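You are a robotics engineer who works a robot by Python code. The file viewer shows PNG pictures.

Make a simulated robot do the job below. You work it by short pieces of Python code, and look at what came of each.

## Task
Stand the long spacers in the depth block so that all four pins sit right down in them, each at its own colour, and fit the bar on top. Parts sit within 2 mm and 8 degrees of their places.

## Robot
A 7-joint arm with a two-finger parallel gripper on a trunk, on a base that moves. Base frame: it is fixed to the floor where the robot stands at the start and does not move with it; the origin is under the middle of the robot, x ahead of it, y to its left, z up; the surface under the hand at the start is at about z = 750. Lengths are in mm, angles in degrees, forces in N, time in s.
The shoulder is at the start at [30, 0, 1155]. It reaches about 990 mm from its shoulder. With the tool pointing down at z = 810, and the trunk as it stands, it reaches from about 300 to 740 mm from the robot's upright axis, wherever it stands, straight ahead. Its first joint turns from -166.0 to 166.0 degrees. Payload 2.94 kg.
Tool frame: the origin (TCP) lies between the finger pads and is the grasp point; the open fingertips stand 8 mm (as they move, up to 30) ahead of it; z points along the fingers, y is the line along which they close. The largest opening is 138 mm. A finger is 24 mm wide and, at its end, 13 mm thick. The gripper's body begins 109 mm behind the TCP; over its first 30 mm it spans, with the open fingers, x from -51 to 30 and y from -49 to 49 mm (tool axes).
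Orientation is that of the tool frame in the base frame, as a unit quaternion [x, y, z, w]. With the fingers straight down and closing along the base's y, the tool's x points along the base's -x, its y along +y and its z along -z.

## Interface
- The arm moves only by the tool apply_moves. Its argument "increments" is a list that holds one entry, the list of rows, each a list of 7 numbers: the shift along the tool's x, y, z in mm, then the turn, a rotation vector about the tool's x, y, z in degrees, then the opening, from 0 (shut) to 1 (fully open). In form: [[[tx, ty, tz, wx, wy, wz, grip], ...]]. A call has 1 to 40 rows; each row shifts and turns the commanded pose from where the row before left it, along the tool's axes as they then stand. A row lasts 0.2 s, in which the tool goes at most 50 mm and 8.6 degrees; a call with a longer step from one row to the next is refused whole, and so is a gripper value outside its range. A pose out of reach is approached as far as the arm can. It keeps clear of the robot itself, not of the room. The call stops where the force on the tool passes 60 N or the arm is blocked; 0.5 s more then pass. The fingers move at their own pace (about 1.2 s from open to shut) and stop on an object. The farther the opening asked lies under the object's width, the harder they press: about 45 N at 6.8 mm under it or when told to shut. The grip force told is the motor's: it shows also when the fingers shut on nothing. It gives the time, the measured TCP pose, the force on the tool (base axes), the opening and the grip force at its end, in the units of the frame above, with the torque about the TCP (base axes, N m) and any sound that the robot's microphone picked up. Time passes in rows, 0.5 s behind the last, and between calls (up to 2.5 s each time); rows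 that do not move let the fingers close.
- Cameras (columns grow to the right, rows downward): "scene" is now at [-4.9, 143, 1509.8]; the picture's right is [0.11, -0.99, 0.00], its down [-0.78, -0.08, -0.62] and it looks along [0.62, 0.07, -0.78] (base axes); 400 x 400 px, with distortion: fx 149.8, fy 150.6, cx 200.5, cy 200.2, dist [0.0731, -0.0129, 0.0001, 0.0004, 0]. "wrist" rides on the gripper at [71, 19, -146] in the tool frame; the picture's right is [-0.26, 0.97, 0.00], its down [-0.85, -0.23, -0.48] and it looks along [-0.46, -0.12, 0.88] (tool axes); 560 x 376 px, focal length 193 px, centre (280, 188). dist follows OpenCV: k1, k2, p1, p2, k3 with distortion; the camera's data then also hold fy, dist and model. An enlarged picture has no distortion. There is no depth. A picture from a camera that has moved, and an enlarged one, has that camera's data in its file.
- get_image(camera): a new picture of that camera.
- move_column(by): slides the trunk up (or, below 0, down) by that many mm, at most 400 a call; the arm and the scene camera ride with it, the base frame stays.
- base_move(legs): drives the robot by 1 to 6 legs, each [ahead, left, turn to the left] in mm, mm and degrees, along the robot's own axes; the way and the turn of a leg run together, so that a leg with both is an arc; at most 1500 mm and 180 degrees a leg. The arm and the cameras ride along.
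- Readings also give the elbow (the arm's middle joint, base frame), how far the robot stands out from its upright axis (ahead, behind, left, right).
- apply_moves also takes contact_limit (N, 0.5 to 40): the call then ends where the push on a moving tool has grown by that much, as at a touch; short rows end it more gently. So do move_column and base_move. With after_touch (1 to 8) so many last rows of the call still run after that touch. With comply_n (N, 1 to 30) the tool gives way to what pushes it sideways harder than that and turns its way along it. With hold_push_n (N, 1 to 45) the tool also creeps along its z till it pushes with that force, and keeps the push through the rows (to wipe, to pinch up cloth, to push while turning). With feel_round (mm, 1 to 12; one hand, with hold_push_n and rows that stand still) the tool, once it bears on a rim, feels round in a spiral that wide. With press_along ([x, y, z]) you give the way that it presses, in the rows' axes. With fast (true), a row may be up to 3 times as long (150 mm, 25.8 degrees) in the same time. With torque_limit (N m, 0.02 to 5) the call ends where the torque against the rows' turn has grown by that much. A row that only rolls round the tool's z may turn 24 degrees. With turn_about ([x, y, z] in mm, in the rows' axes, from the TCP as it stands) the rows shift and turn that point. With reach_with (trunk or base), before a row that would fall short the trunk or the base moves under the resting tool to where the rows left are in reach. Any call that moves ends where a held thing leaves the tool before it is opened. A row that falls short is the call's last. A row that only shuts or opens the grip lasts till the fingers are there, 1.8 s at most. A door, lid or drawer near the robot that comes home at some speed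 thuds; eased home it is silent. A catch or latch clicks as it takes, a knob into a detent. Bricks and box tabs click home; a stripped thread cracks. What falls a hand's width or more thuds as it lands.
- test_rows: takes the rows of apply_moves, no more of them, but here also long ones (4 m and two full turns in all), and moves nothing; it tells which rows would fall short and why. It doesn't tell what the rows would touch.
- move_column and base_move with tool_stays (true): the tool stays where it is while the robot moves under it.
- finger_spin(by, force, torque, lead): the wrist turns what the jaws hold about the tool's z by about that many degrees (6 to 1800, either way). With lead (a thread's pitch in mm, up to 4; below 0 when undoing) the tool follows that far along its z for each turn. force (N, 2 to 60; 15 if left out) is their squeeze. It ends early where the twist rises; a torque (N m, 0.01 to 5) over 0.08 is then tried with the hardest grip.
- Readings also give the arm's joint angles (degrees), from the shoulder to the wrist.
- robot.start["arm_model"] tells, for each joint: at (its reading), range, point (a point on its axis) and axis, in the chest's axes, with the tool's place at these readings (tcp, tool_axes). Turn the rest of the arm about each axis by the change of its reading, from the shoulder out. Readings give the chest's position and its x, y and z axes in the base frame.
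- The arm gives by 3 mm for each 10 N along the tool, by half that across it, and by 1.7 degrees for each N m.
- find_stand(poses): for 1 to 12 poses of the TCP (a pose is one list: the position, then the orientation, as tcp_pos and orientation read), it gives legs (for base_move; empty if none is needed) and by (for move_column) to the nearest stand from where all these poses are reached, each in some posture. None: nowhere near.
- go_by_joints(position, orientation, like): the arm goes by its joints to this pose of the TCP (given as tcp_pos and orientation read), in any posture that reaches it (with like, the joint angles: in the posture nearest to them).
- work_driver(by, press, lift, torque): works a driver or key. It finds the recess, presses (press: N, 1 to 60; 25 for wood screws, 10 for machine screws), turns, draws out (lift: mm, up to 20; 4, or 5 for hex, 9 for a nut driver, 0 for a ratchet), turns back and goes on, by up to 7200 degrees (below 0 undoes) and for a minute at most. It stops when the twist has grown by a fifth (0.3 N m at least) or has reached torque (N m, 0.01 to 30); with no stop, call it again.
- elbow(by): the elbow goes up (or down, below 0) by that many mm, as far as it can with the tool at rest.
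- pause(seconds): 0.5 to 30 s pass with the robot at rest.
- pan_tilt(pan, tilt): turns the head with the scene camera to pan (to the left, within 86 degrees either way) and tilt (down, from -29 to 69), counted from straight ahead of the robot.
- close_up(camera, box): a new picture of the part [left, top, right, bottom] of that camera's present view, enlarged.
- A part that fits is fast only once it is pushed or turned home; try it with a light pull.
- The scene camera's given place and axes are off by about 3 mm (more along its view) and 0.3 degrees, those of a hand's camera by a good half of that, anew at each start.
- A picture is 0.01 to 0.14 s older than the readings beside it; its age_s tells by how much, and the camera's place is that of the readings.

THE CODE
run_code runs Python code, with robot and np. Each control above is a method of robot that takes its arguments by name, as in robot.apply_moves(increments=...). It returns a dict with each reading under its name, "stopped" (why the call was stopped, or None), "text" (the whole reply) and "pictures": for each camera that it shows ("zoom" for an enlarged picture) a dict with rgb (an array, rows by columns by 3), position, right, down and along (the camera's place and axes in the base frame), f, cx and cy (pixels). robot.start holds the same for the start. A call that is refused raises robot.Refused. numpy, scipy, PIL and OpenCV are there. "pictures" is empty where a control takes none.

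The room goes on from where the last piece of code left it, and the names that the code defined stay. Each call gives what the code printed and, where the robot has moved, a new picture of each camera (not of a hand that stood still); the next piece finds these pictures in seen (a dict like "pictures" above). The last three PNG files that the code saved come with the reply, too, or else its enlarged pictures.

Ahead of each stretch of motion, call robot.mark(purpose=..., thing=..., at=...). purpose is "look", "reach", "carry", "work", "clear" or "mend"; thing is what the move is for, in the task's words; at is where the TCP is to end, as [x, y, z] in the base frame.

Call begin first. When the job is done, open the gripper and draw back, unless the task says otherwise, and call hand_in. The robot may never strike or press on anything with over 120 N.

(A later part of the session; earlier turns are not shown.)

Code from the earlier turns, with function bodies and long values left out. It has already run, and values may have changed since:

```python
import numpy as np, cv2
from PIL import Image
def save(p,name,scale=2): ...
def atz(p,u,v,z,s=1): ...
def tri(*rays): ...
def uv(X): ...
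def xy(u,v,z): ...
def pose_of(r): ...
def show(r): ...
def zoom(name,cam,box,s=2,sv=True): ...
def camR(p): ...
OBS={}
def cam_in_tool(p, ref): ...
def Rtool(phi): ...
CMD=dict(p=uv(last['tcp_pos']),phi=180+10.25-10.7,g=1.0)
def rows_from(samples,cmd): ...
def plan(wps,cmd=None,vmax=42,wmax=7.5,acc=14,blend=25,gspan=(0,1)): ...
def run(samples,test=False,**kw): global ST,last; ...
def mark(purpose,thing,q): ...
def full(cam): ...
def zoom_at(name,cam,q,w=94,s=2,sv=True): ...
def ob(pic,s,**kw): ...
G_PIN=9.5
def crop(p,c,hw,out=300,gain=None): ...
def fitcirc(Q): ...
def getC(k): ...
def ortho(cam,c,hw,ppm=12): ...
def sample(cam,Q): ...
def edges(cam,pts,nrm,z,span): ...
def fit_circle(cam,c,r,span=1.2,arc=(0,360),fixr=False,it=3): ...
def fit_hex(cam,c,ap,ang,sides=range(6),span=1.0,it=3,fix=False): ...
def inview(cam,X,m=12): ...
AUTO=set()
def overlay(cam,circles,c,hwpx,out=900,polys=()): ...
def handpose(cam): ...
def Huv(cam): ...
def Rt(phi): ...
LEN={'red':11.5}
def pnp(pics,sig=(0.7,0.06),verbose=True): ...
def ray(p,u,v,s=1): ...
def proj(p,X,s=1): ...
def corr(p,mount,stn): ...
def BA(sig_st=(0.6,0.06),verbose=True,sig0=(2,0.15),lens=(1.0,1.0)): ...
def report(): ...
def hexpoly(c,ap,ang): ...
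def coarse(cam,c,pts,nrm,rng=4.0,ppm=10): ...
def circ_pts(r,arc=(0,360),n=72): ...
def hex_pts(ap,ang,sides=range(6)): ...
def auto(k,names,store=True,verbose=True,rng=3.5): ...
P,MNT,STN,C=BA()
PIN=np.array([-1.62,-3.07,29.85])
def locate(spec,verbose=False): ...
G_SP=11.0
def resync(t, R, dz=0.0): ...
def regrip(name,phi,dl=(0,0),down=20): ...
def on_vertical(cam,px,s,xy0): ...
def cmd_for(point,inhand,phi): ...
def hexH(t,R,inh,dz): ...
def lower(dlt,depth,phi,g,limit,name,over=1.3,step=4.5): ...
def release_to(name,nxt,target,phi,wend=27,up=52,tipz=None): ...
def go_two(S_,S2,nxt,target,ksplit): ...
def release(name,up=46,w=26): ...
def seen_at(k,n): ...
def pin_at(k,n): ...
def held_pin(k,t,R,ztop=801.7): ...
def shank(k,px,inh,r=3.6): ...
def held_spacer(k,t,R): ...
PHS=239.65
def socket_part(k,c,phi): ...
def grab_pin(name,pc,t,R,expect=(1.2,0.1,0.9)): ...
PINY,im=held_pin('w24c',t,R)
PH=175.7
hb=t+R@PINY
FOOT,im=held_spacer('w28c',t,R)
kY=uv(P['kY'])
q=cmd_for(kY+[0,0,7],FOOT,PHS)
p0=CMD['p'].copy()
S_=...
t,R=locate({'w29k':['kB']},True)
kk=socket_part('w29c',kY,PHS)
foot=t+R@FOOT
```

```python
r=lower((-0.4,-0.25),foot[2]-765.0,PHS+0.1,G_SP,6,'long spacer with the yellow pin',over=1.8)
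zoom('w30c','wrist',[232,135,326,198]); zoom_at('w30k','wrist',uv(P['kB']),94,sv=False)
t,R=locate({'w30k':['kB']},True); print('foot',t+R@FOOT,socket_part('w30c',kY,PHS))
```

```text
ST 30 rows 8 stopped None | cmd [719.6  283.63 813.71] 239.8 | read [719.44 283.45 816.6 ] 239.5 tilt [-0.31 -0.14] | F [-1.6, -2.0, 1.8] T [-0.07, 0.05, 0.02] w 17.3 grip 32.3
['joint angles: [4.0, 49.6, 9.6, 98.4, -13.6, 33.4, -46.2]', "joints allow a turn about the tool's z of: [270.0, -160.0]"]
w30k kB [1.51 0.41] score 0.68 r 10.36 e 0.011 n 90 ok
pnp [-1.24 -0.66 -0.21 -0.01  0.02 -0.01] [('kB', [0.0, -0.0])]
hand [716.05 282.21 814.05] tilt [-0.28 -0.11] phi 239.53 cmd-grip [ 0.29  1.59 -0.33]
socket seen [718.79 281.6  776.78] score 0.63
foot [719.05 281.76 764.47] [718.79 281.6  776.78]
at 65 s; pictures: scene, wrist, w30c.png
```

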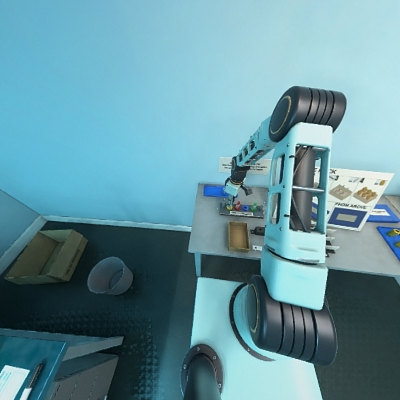

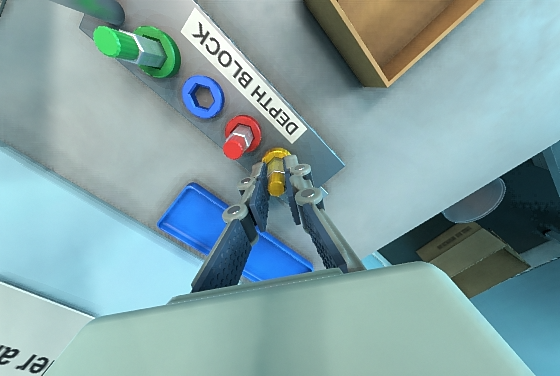

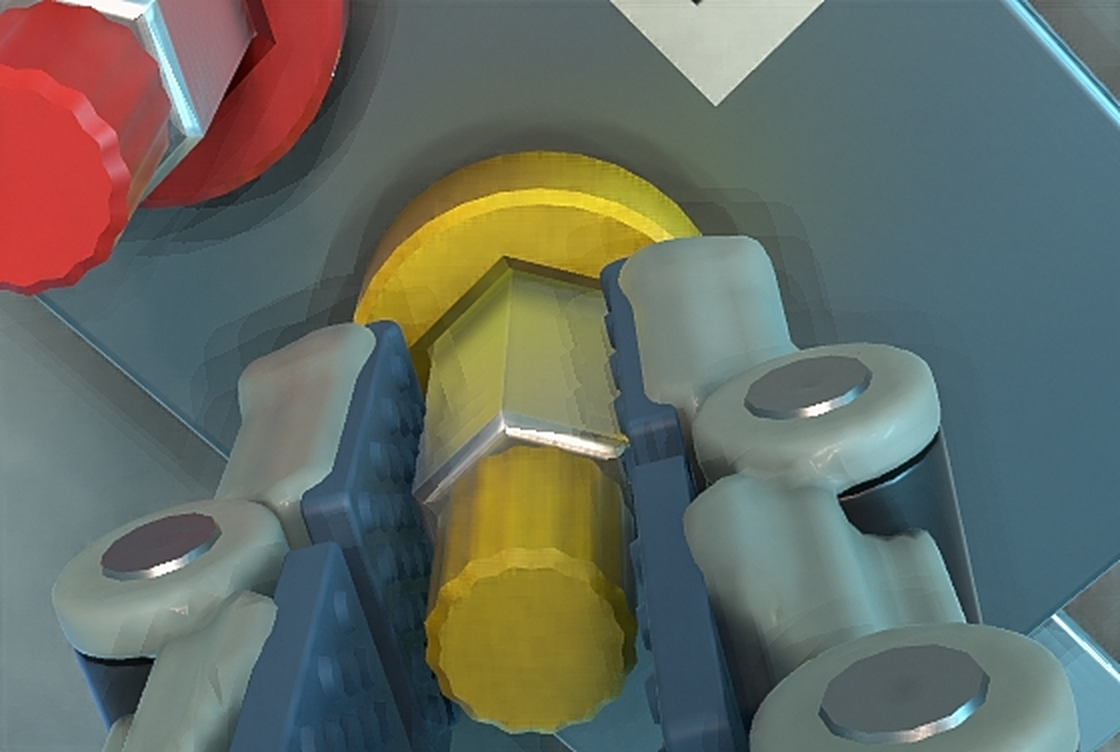

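```python
release('long spacer with the yellow pin',up=56)
OFF=np.array([1.5,-0.3,0.8]); pb=uv(P['pB']); q=cmd_for([pb[0],pb[1],784.66+26],PIN,240); p0=CMD['p'].copy()
mark('reach','blue pin',q)
r=run(plan([(p0[0]-22,p0[1]-40,p0[2]+10,239.8,27),(q[0],q[1],q[2]+35,240,27),(*q,240,27)],blend=[25,25]))
zoom('w32c','wrist',[232,130,326,193]); zoom_at('s32a','scene',(719,215,800),42,2.5)
zoom_at('w32b','wrist',uv(P['barL']),94,sv=False); zoom_at('w32r','wrist',uv(P['barR']),94,sv=False)
t,R=locate({'w32b':['barL'],'w32r':['barR']},True); pb=pin_at('w32c','pB'); print(R.T@(pb-t))
```

```text
ST 31 rows 6 stopped None | cmd [719.6  283.63 869.71] 239.8 | read [718.92 282.33 868.7 ] 239.5 tilt [ 0.26 -0.01] | F [-0.2, -1.1, 0.7] T [0.01, 0.04, -0.01] w 25.2 grip 0.0
['joint angles: [5.2, 42.9, 11.1, 100.1, -12.5, 38.0, -47.1]', "joints allow a turn about the tool's z of: [270.0, -160.0]"]
ST 32 rows 12 stopped None | cmd [578.72   8.38 841.31] 240.0 | read [579.27   8.6  843.7 ] 239.7 tilt [0.1  0.05] | F [0.5, -0.3, -1.0] T [0.0, -0.03, -0.01] w 26.5 grip 0.1
['joint angles: [42.6, 40.1, 10.8, 113.4, -15.2, 27.8, -81.0]', "joints allow a turn about the tool's z of: [320.0, -130.0]"]
w32b barL [0.73 0.68] score 0.90 r 4.84 e 0.040 n 80 ok
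w32r barR [0.82 1.21] score 0.94 r 5.07 e 0.034 n 78 ok
pnp [-0.4  -1.2   0.6  -0.02  0.02 -0.01] [('barL', [-0.0, 0.0]), ('barR', [-0.0, -0.0])]
hand [575.08   8.46 841.71] tilt [-0.03  0.02] phi 239.84 cmd-grip [ 0.38  0.08 -0.39]
pB [577.69   7.95 801.7 ] score 0.75 r 7.34 e 0.08
[-0.87 -2.54 40.  ]
at 69 s; pictures: scene, wrist, w32c.png, s32a.png
```

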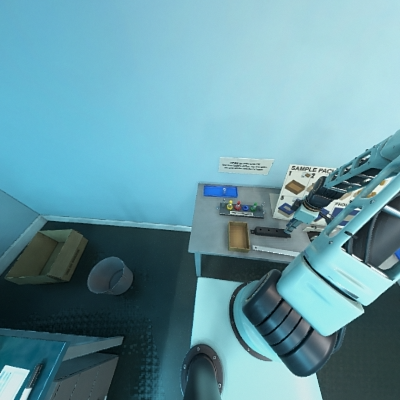

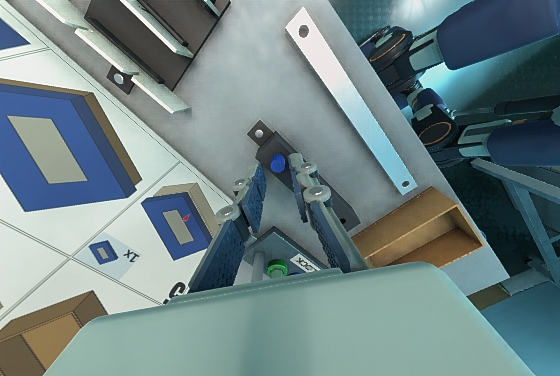

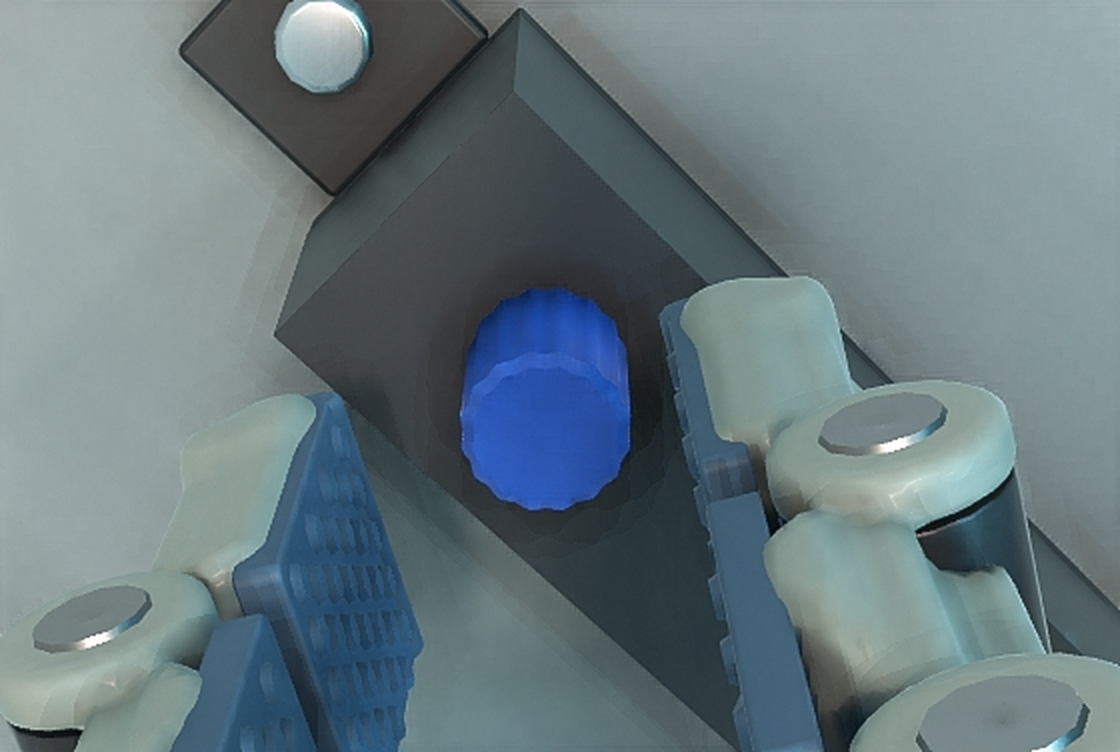

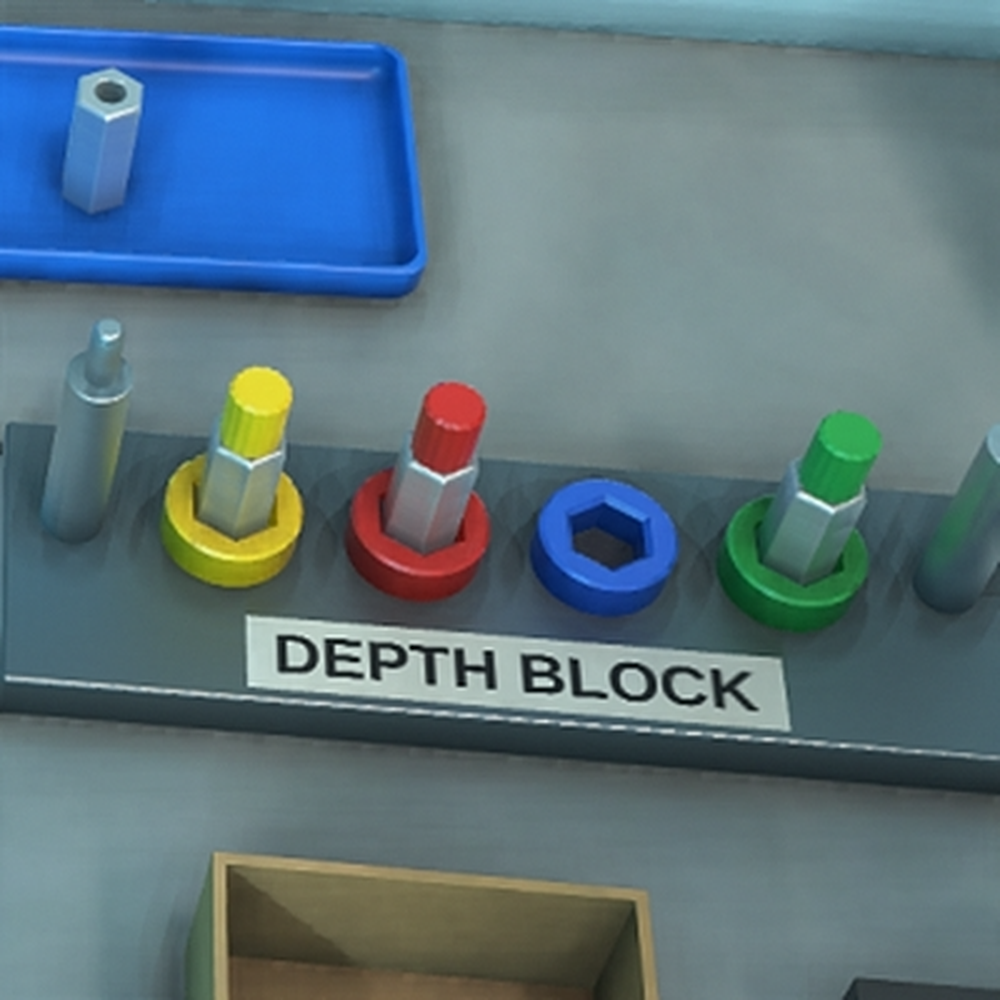

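```python
r=grab_pin('blue pin',pb,t,R,expect=(1.5,-0.2,0.4))
zoom('w33c','wrist',[232,130,326,193],sv=False); zoom_at('w33b','wrist',uv(P['barL']),94,sv=False); zoom_at('w33r','wrist',uv(P['barR']),94,sv=False)
t,R=locate({'w33b':['barL'],'w33r':['barR']},True)
PINB,im=held_pin('w33c',t,R); Image.fromarray(im).save('chk.png')
```

```text
move [ -0.06  -0.57 -26.24]
ST 33 rows 5 stopped None | cmd [578.66   7.81 815.07] 240.0 | read [578.77   5.95 817.  ] 239.7 tilt [0. 0.] | F [0.0, 0.2, -0.3] T [0.0, 0.01, 0.01] w 14.6 grip 26.7
['joint angles: [41.8, 43.9, 9.6, 112.4, -16.1, 24.9, -80.4]', "joints allow a turn about the tool's z of: [320.0, -130.0]"]
w33b barL [ 2.35 -0.27] score 0.89 r 4.85 e 0.034 n 80 ok
w33r barR [2.15 0.14] score 0.94 r 5.08 e 0.039 n 77 ok
pnp [-1.91 -0.46  0.33  0.    0.03  0.05] [('barL', [0.1, -0.0]), ('barR', [-0.0, 0.0])]
hand [574.71   6.36 814.54] tilt [-0.13  0.02] phi 239.84 cmd-grip [0.69 1.6  0.54]
held pin [578.7    7.25 801.7 ] score 0.49 e 0.12 head underside in hand [-2.8  -3.06 29.87]
at 71 s; pictures: scene, wrist, chk.png
```

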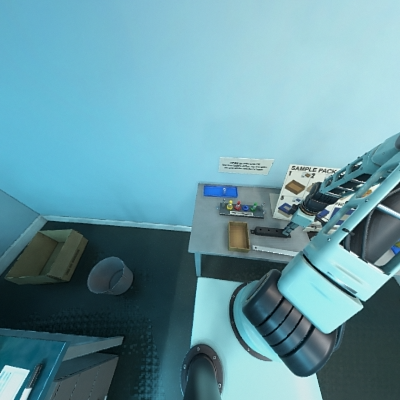

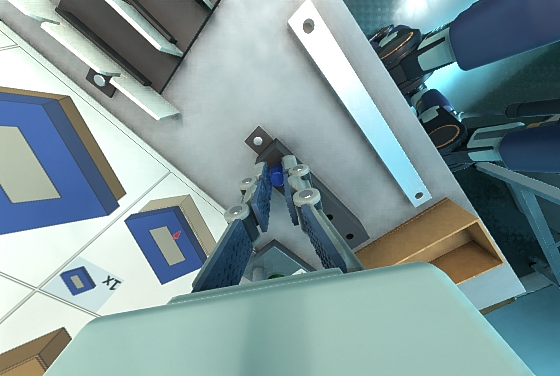

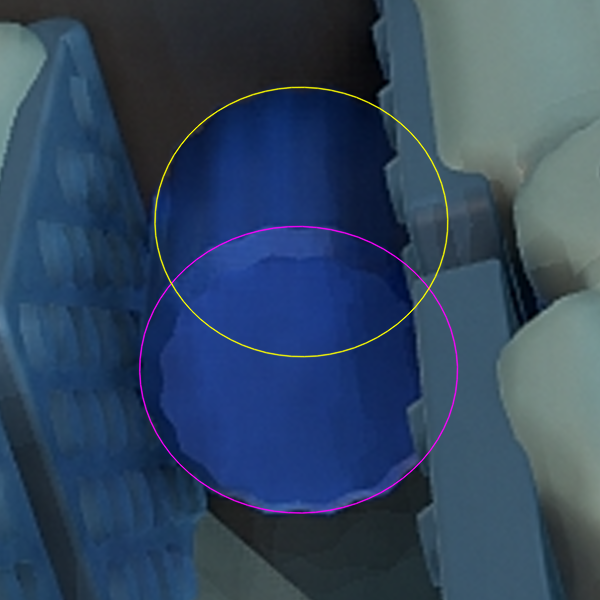

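```python
LEN['blue']=29.0; PH=235.6; s3=uv(P['s3']); OFF=np.array([-0.6,1.8,0.8]); PINB[1]=-3.1
q=cmd_for(s3+[0,0,8],PINB+[0,0,LEN['blue']],PH); p0=CMD['p'].copy(); print(q)
S_=plan([(p0[0],p0[1],900,240,G_PIN),(p0[0]+70,p0[1]+95,920,239,G_PIN),(q[0]-50,q[1]-55,918,PH,G_PIN),(q[0],q[1],900,PH,G_PIN),(*q,PH,G_PIN)],blend=[35,40,30,22],acc=12)
for s_ in S_:
    Rr=Rt(s_[1]); ext=max((s_[0]+Rr@np.array([x,y,0]))[0] for x in(-51,30) for y in(-49,49)); print(s_[0],round(s_[1],1),'body u %.0f'%ext)
mark('carry','blue pin',q)
r=run(S_)
zoom('w34c','wrist',[232,125,326,188]); zoom_at('s34a','scene',(840,314,815),33,2.5); zoom_at('w34p','wrist',(719,330,790),160)
```

```text
[838.08 314.89 860.39]
[578.66   7.81 821.74] 240.0 body u 647
[578.66   7.81 839.53] 240.0 body u 647
[578.71   7.88 868.44] 240.0 body u 647
[589.64  22.71 900.6 ] 239.8 body u 658
[612.    53.05 909.52] 239.5 body u 680
[634.9   83.88 915.74] 239.2 body u 703
[659.15 114.11 919.18] 238.7 body u 728
[684.72 143.43 919.48] 238.1 body u 753
[710.55 172.54 919.11] 237.5 body u 779
[736.38 201.64 918.74] 236.9 body u 805
[762.21 230.74 918.37] 236.2 body u 831
[788.05 259.73 916.3 ] 235.7 body u 857
[813.65 288.02 908.79] 235.6 body u 883
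[833.15 309.46 898.37] 235.6 body u 902
[838.08 314.89 878.18] 235.6 body u 907
[838.08 314.89 864.84] 235.6 body u 907
[838.08 314.89 860.39] 235.6 body u 907
ST 34 rows 17 stopped None | cmd [838.08 314.89 860.39] 235.6 | read [838.02 314.78 859.6 ] 235.6 tilt [0.12 0.3 ] | F [0.1, -0.2, 0.7] T [0.01, 0.03, 0.01] w 14.6 grip 26.4
['joint angles: [1.4, 59.8, 12.7, 66.9, -13.2, 54.7, -43.3]', "joints allow a turn about the tool's z of: [250.0, -150.0]"]
at 75 s; pictures: scene, wrist, w34c.png, s34a.png, w34p.png
```

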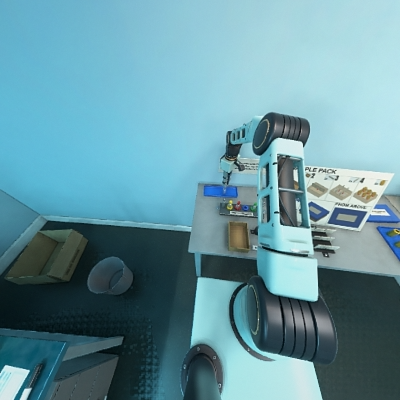

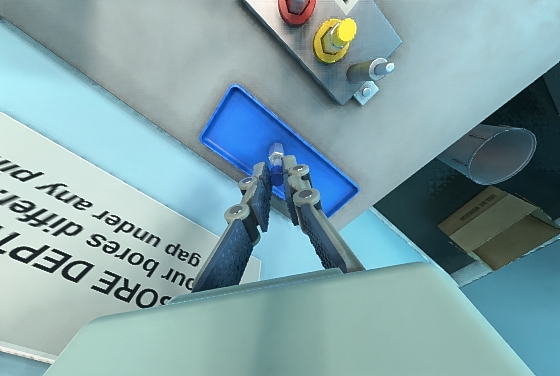

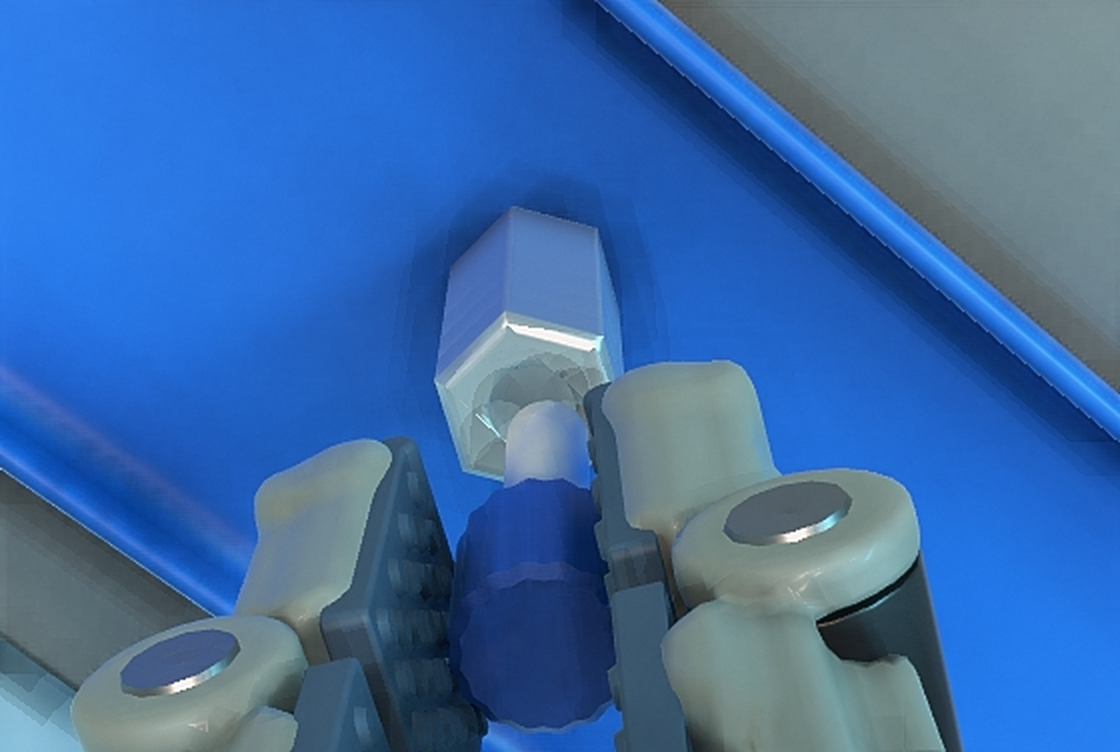

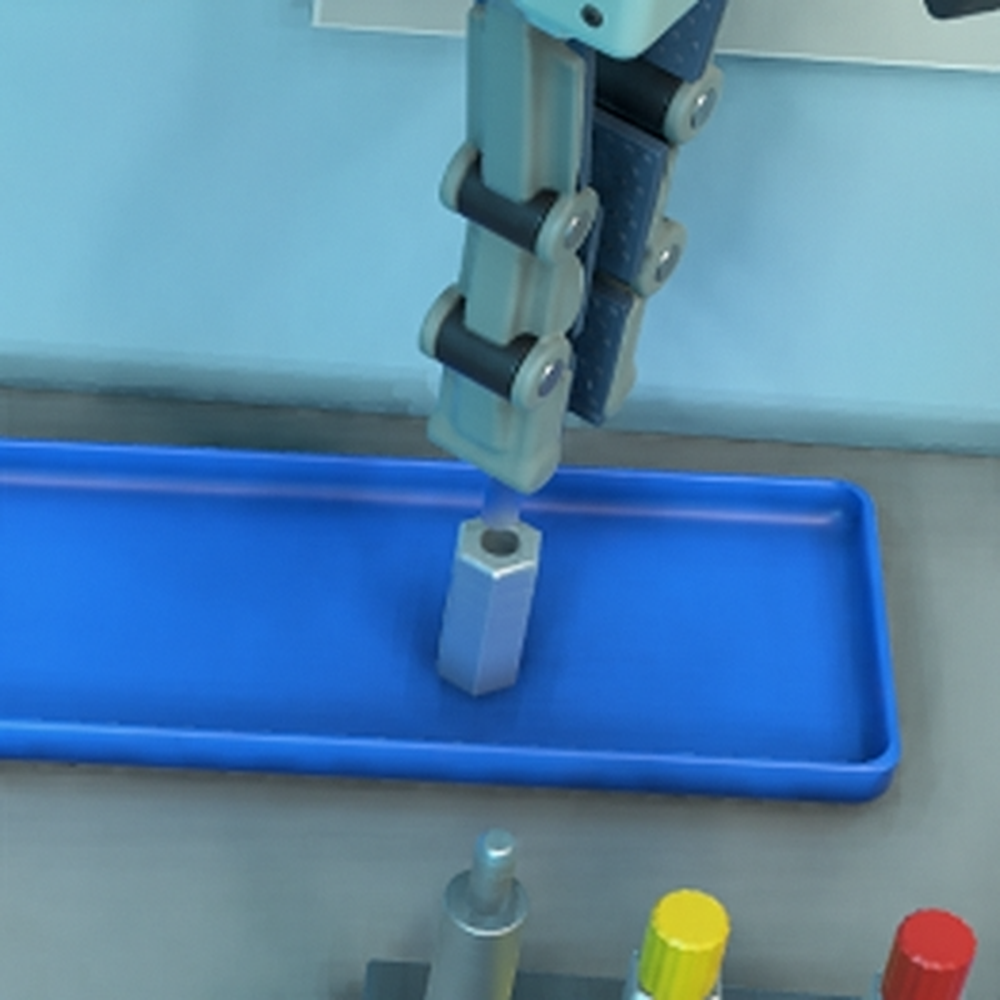

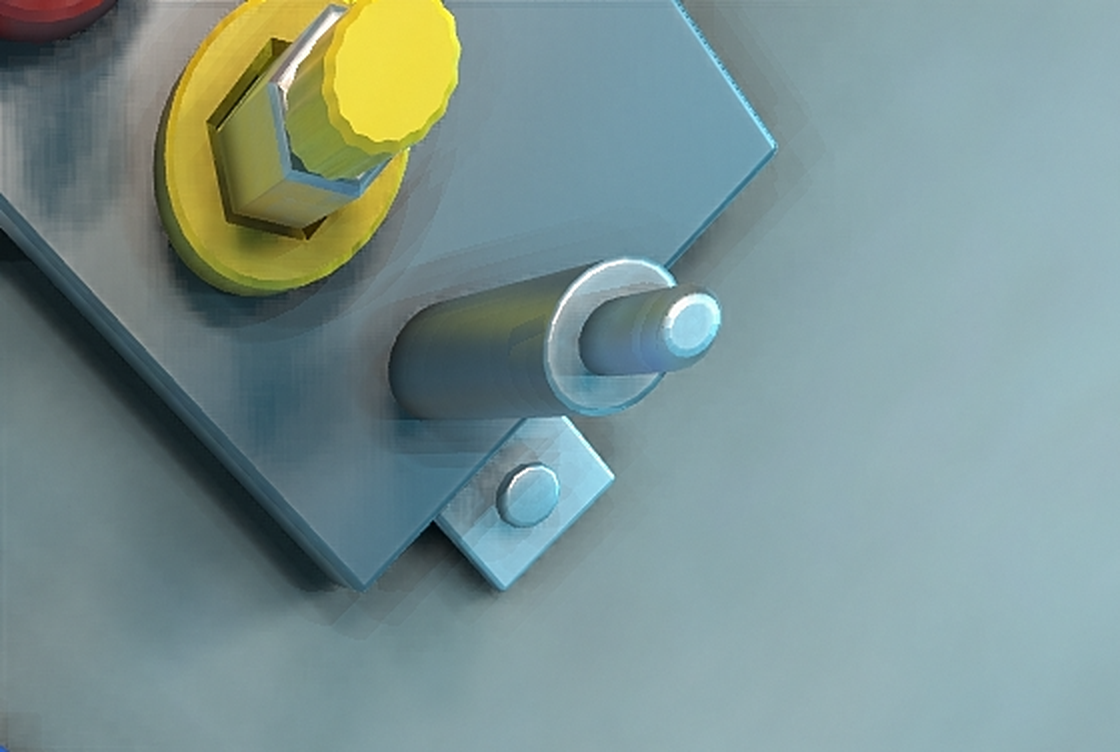

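```python
ob('w34p',2,tL=(692,325),bbL=(532,495),bl2=(774,146))
def spacer_obs(k,n,ang):
    cam=getC(k); c0=uv(P[n])-[0,0,0.6]; a1,b1=hex_pts(8.5,ang,[-2,-1,0]); c_,sc_=coarse(cam,c0,a1,b1,3.0); print(n,'seen',c_,'score %.2f'%sc_)
    OBS[n][k]=tuple(proj(cam,xy(*(c_+[0,0,0.6])))); AUTO.add((n,k))
spacer_obs('w34c','s3',235.4)
t,R=locate({'w34p':[],'w34c':[]},True)
print('blue',shank('w34c',(549,400),PINB,3.4),'head',shank('w34c',(540,478),PINB,7.4))
tip=t+R@(PINB+[0,0,LEN['blue']]); hb=t+R@PINB; print('tip',tip,'s3',s3,'corr',s3[:2]-tip[:2])
Image.fromarray(overlay(C['w34c'],[(*s3,4.26,(255,255,0)),(*(tip+[0,0,1]),3.95,(0,255,0)),(*hb,7.4,(0,255,255))],s3,70,900,[(hexpoly(s3-[0,0,0.6],8.5,-4.6),(255,0,0))])).save('chk.png')
```

```text
s3 seen [841.98 314.65 792.12] score 0.69
pnp [-1.77 -0.5  -1.44 -0.03  0.03 -0.01] [('tL', [0.2, 0.2]), ('bl2', [-0.0, -0.2]), ('bbL', [-0.8, 0.5]), ('s3', [0.0, -0.1])]
hand [834.   314.7  859.07] tilt [-0.01  0.25] phi 235.63 cmd-grip [0.84 0.59 1.32]
blue (np.float64(29.651420961246075), array([ 0.41, -2.  , 59.52])) head (np.float64(-0.2313353996701295), array([ 4.41, -1.44, 29.64]))
tip [838.13 315.52 800.2 ] s3 [839.58 314.05 792.72] corr [ 1.45 -1.47]
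at 75 s; pictures: chk.png
```

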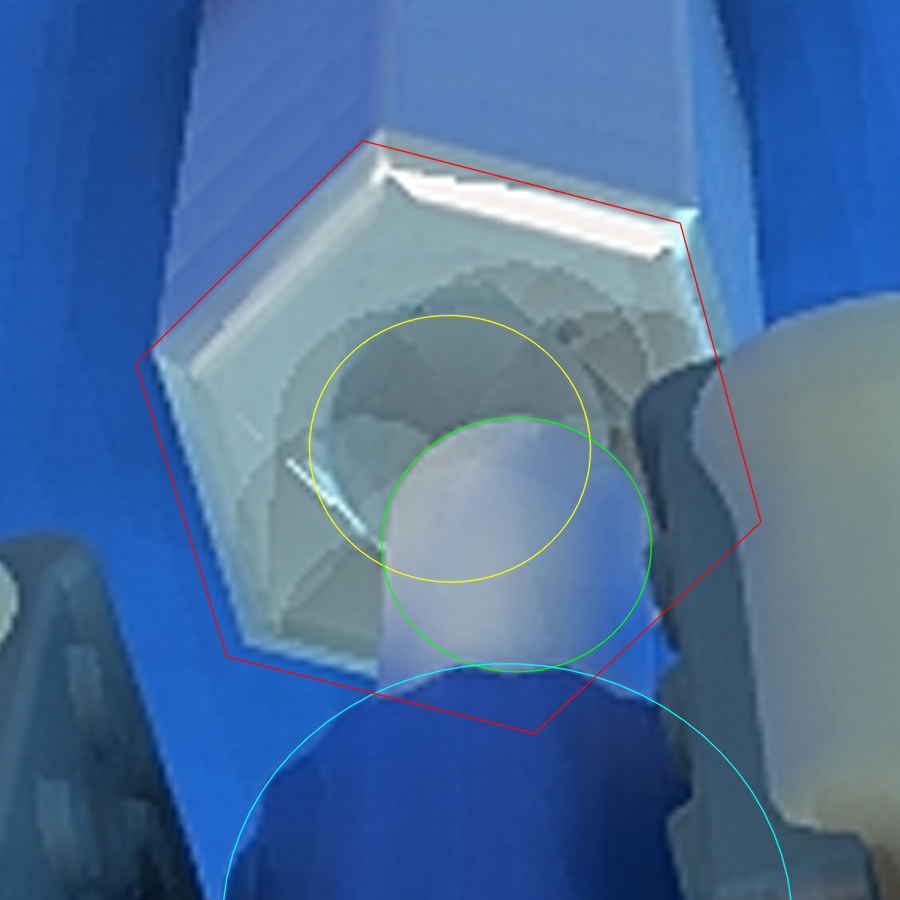

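```python
OBS['s3']['w34c']=tuple(proj(C['w34c'],P['s3'])+np.array([17,-12])*140/900)
t,R=locate({'w34p':[],'w34c':[]},True)
tip=t+R@(PINB+[0,0,LEN['blue']]); hb=t+R@PINB; print('tip',tip,'s3',s3,'corr',s3[:2]-tip[:2])
Image.fromarray(overlay(C['w34c'],[(*s3,4.26,(255,255,0)),(*(tip+[0,0,1]),3.95,(0,255,0)),(*hb,7.4,(0,255,255))],s3,70,700,[(hexpoly(s3-[0,0,0.6],8.5,-4.6),(255,0,0))])).save('chk.png')
```

```text
pnp [-1.36 -0.76 -0.51 -0.03  0.02 -0.01] [('tL', [0.4, 0.2]), ('bl2', [-0.0, 0.0]), ('bbL', [-0.4, 0.2]), ('s3', [-0.0, -0.1])]
hand [834.37 314.36 860.01] tilt [-0.01  0.25] phi 235.62 cmd-grip [0.47 0.93 0.39]
tip [838.5  315.18 801.14] s3 [839.58 314.05 792.72] corr [ 1.08 -1.12]
at 75 s; pictures: chk.png
```

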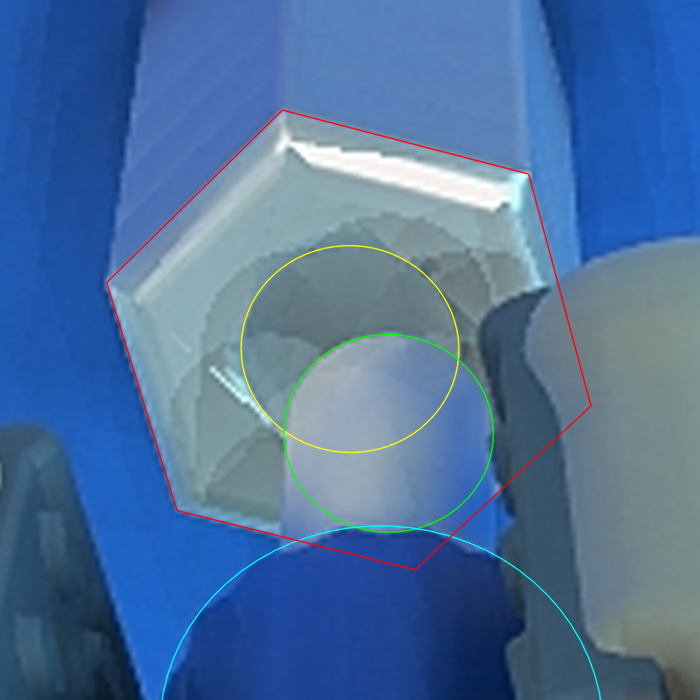

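```python
r=lower((0.75,-0.8),hb[2]-793.3,PH,G_PIN,3,'blue pin',over=1.6)
zoom('w35c','wrist',[232,130,326,193]); zoom_at('s35a','scene',(840,314,800),33,2.5); zoom_at('w35p','wrist',(719,330,790),180)
```

```text
ST 35 rows 12 stopped None | cmd [838.83 314.09 821.96] 235.6 | read [839.02 314.18 823.3 ] 235.6 tilt [0.17 0.19] | F [-1.2, 0.6, 2.7] T [0.02, 0.03, 0.0] w 14.6 grip 26.0
['joint angles: [1.2, 63.5, 12.2, 66.0, -13.7, 51.7, -43.2]', "joints allow a turn about the tool's z of: [250.0, -150.0]"]
at 78 s; pictures: scene, wrist, w35c.png, s35a.png, w35p.png
```

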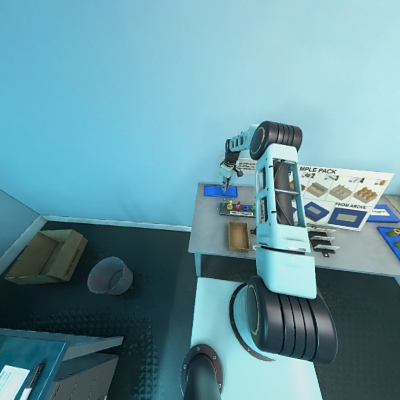

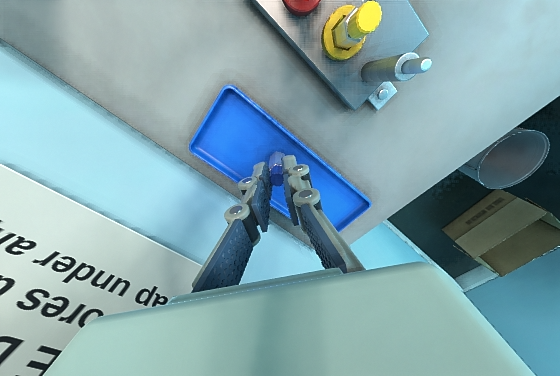

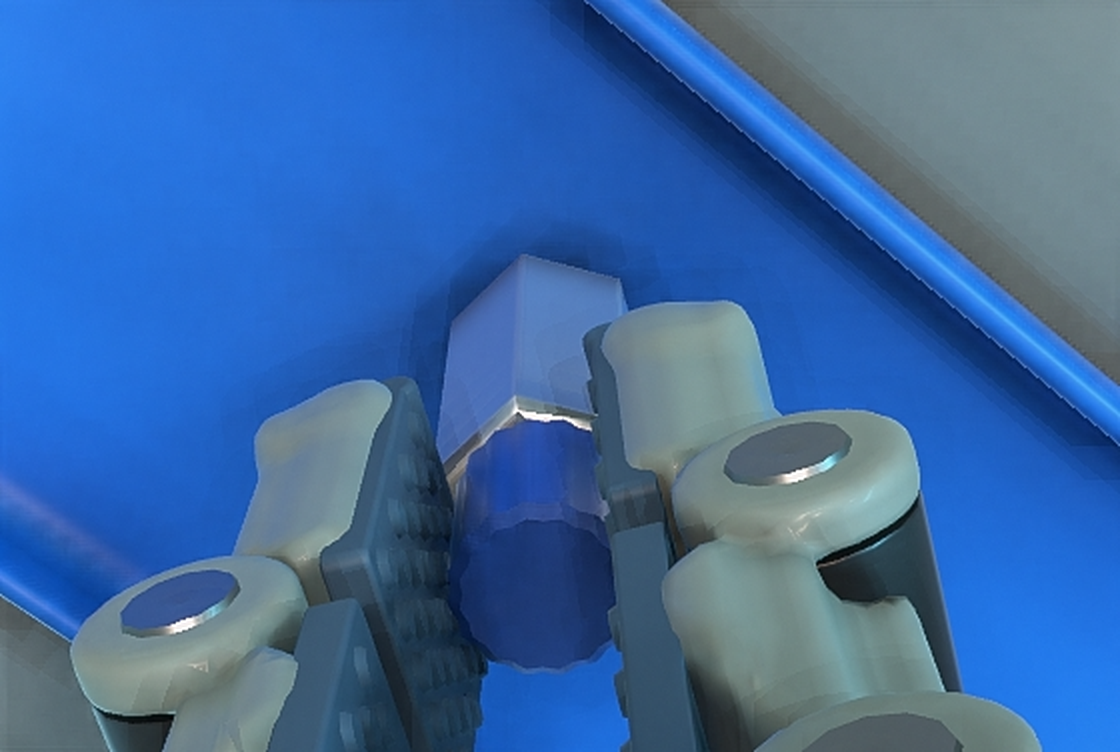

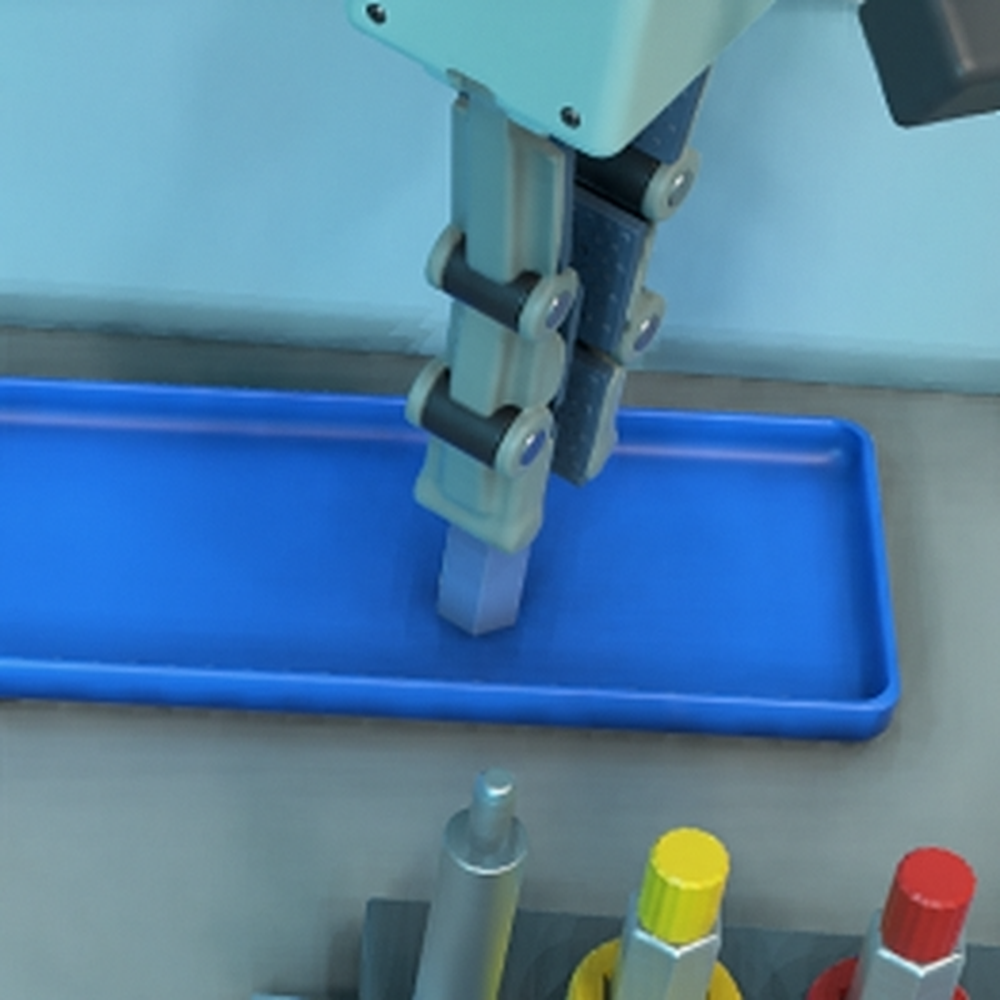

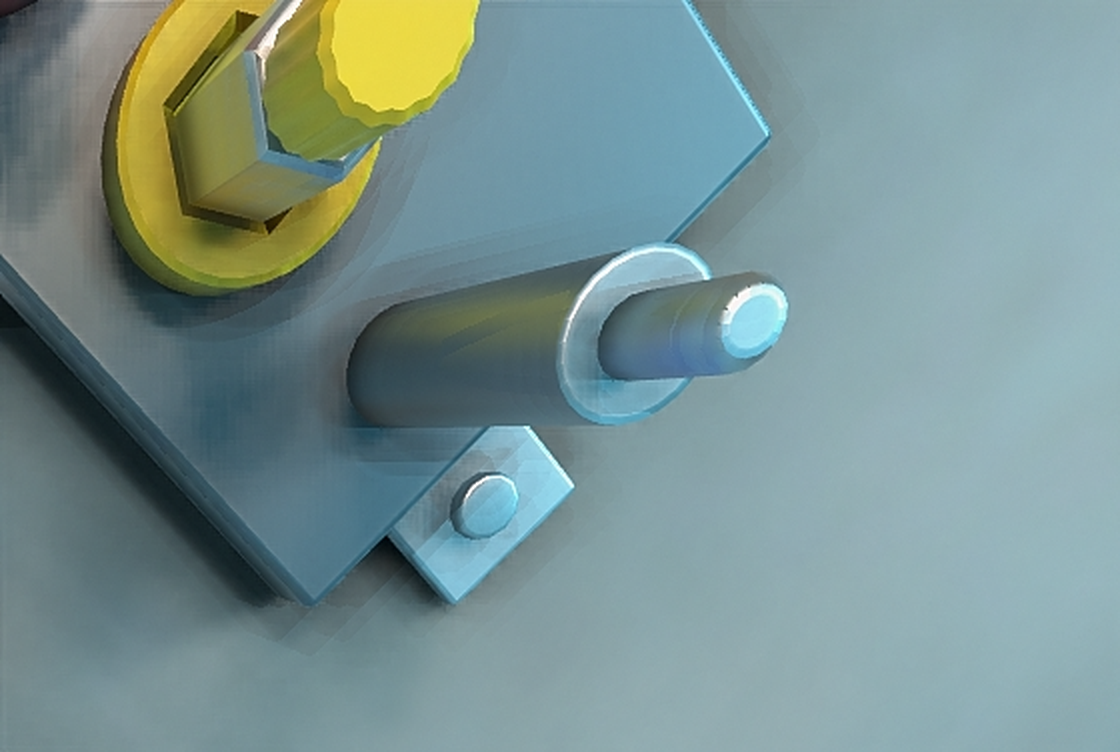

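```python
ob('w35p',2,tL=(756,320),bbL=(489,506),bl2=(768,133))
t,R=locate({'w35p':[]},True); print('head underside',t+R@PINB)
r=regrip('long spacer with the blue pin',PH,dl=(0.8,1.2),down=19.4)
zoom('w36c','wrist',[232,135,326,198],sv=False); zoom_at('w36p','wrist',(719,330,790),200)
```

```text
pnp [-2.21 -0.67  0.23  0.01 -0.   -0.  ] [('tL', [0.3, -0.9]), ('bl2', [-0.2, 0.9]), ('bbL', [-0.1, -0.0])]
hand [835.1  312.77 822.87] tilt [0.02 0.14] phi 235.69 cmd-grip [ 0.49  1.72 -0.92]
head underside [839.25 313.4  793.  ]
ST 36 rows 5 stopped None | cmd [839.63 315.29 802.56] 235.6 | read [838.79 314.03 802.2 ] 235.6 tilt [0.12 0.3 ] | F [0.1, -0.1, -0.5] T [-0.01, -0.03, -0.01] w 17.2 grip 32.3
['joint angles: [0.8, 66.1, 11.9, 64.6, -13.9, 50.6, -43.1]', "joints allow a turn about the tool's z of: [250.0, -150.0]"]
at 80 s; pictures: scene, wrist, w36p.png
```

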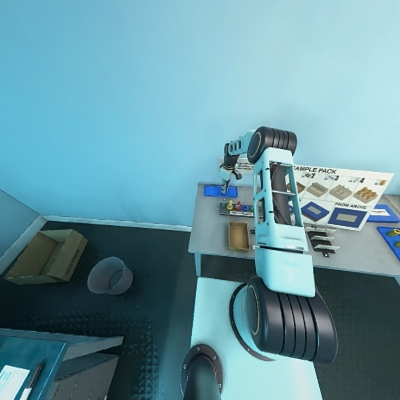

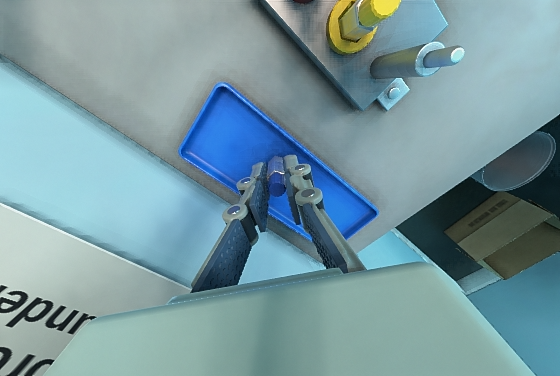

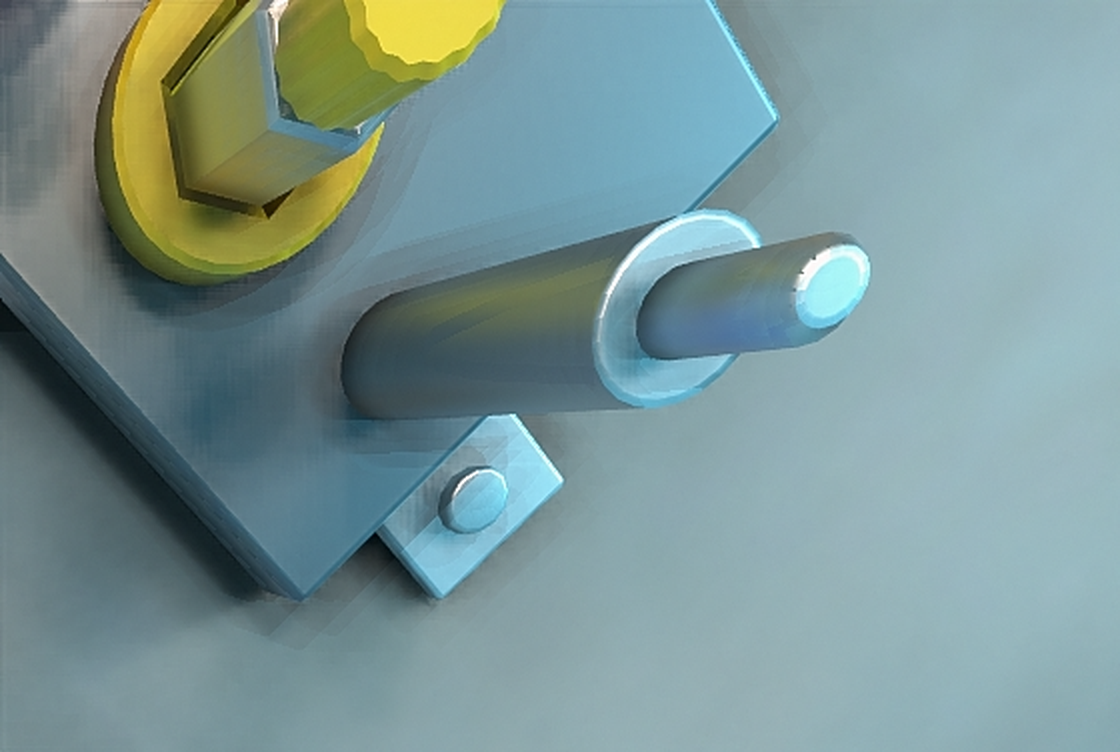

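```python
ob('w36p',2,tL=(835,287),bbL=(479,501),bl2=(777,119))
t,R=locate({'w36p':[]},True)
FOOT,im=held_spacer('w36c',t,R); Image.fromarray(im).save('chk0.png')
OFF=np.array([1.2,1.7,0.5]); kB=uv(P['kB']); q=cmd_for(kB+[0,0,7],FOOT,PHS); p0=CMD['p'].copy(); print(q)
S_=plan([(p0[0],p0[1],880,PH,G_SP),(q[0],q[1],884,PHS,G_SP),(*q,PHS,G_SP)],blend=[45,25],acc=12)
mark('carry','long spacer with the blue pin',q)
r=run(S_)
zoom('w37c','wrist',[232,125,326,188]); zoom_at('s37a','scene',(719,190,800),33,2.5,sv=False); zoom_at('w37p','wrist',(700,125,800),160)
```

```text
pnp [-0.84 -0.25 -0.1  -0.01  0.04  0.01] [('tL', [-0.3, 0.1]), ('bl2', [0.3, 0.1]), ('bbL', [0.5, -0.6])]
hand [836.4  314.26 802.06] tilt [-0.    0.18] phi 235.68 cmd-grip [-0.01  1.43  0.5 ]
foot in hand [-1.45 -3.14 48.76] score 0.78
[719.39 191.63 833.05]
ST 37 rows 11 stopped None | cmd [719.39 191.63 833.05] 239.6 | read [716.73 191.56 834.1 ] 239.8 tilt [-0.16 -0.2 ] | F [0.0, 0.8, -0.6] T [-0.01, -0.03, 0.0] w 17.2 grip 31.9
['joint angles: [16.0, 47.7, 12.0, 98.6, -15.8, 35.5, -55.1]', "joints allow a turn about the tool's z of: [280.0, -150.0]"]
at 83 s; pictures: scene, wrist, chk0.png, w37c.png, w37p.png
```

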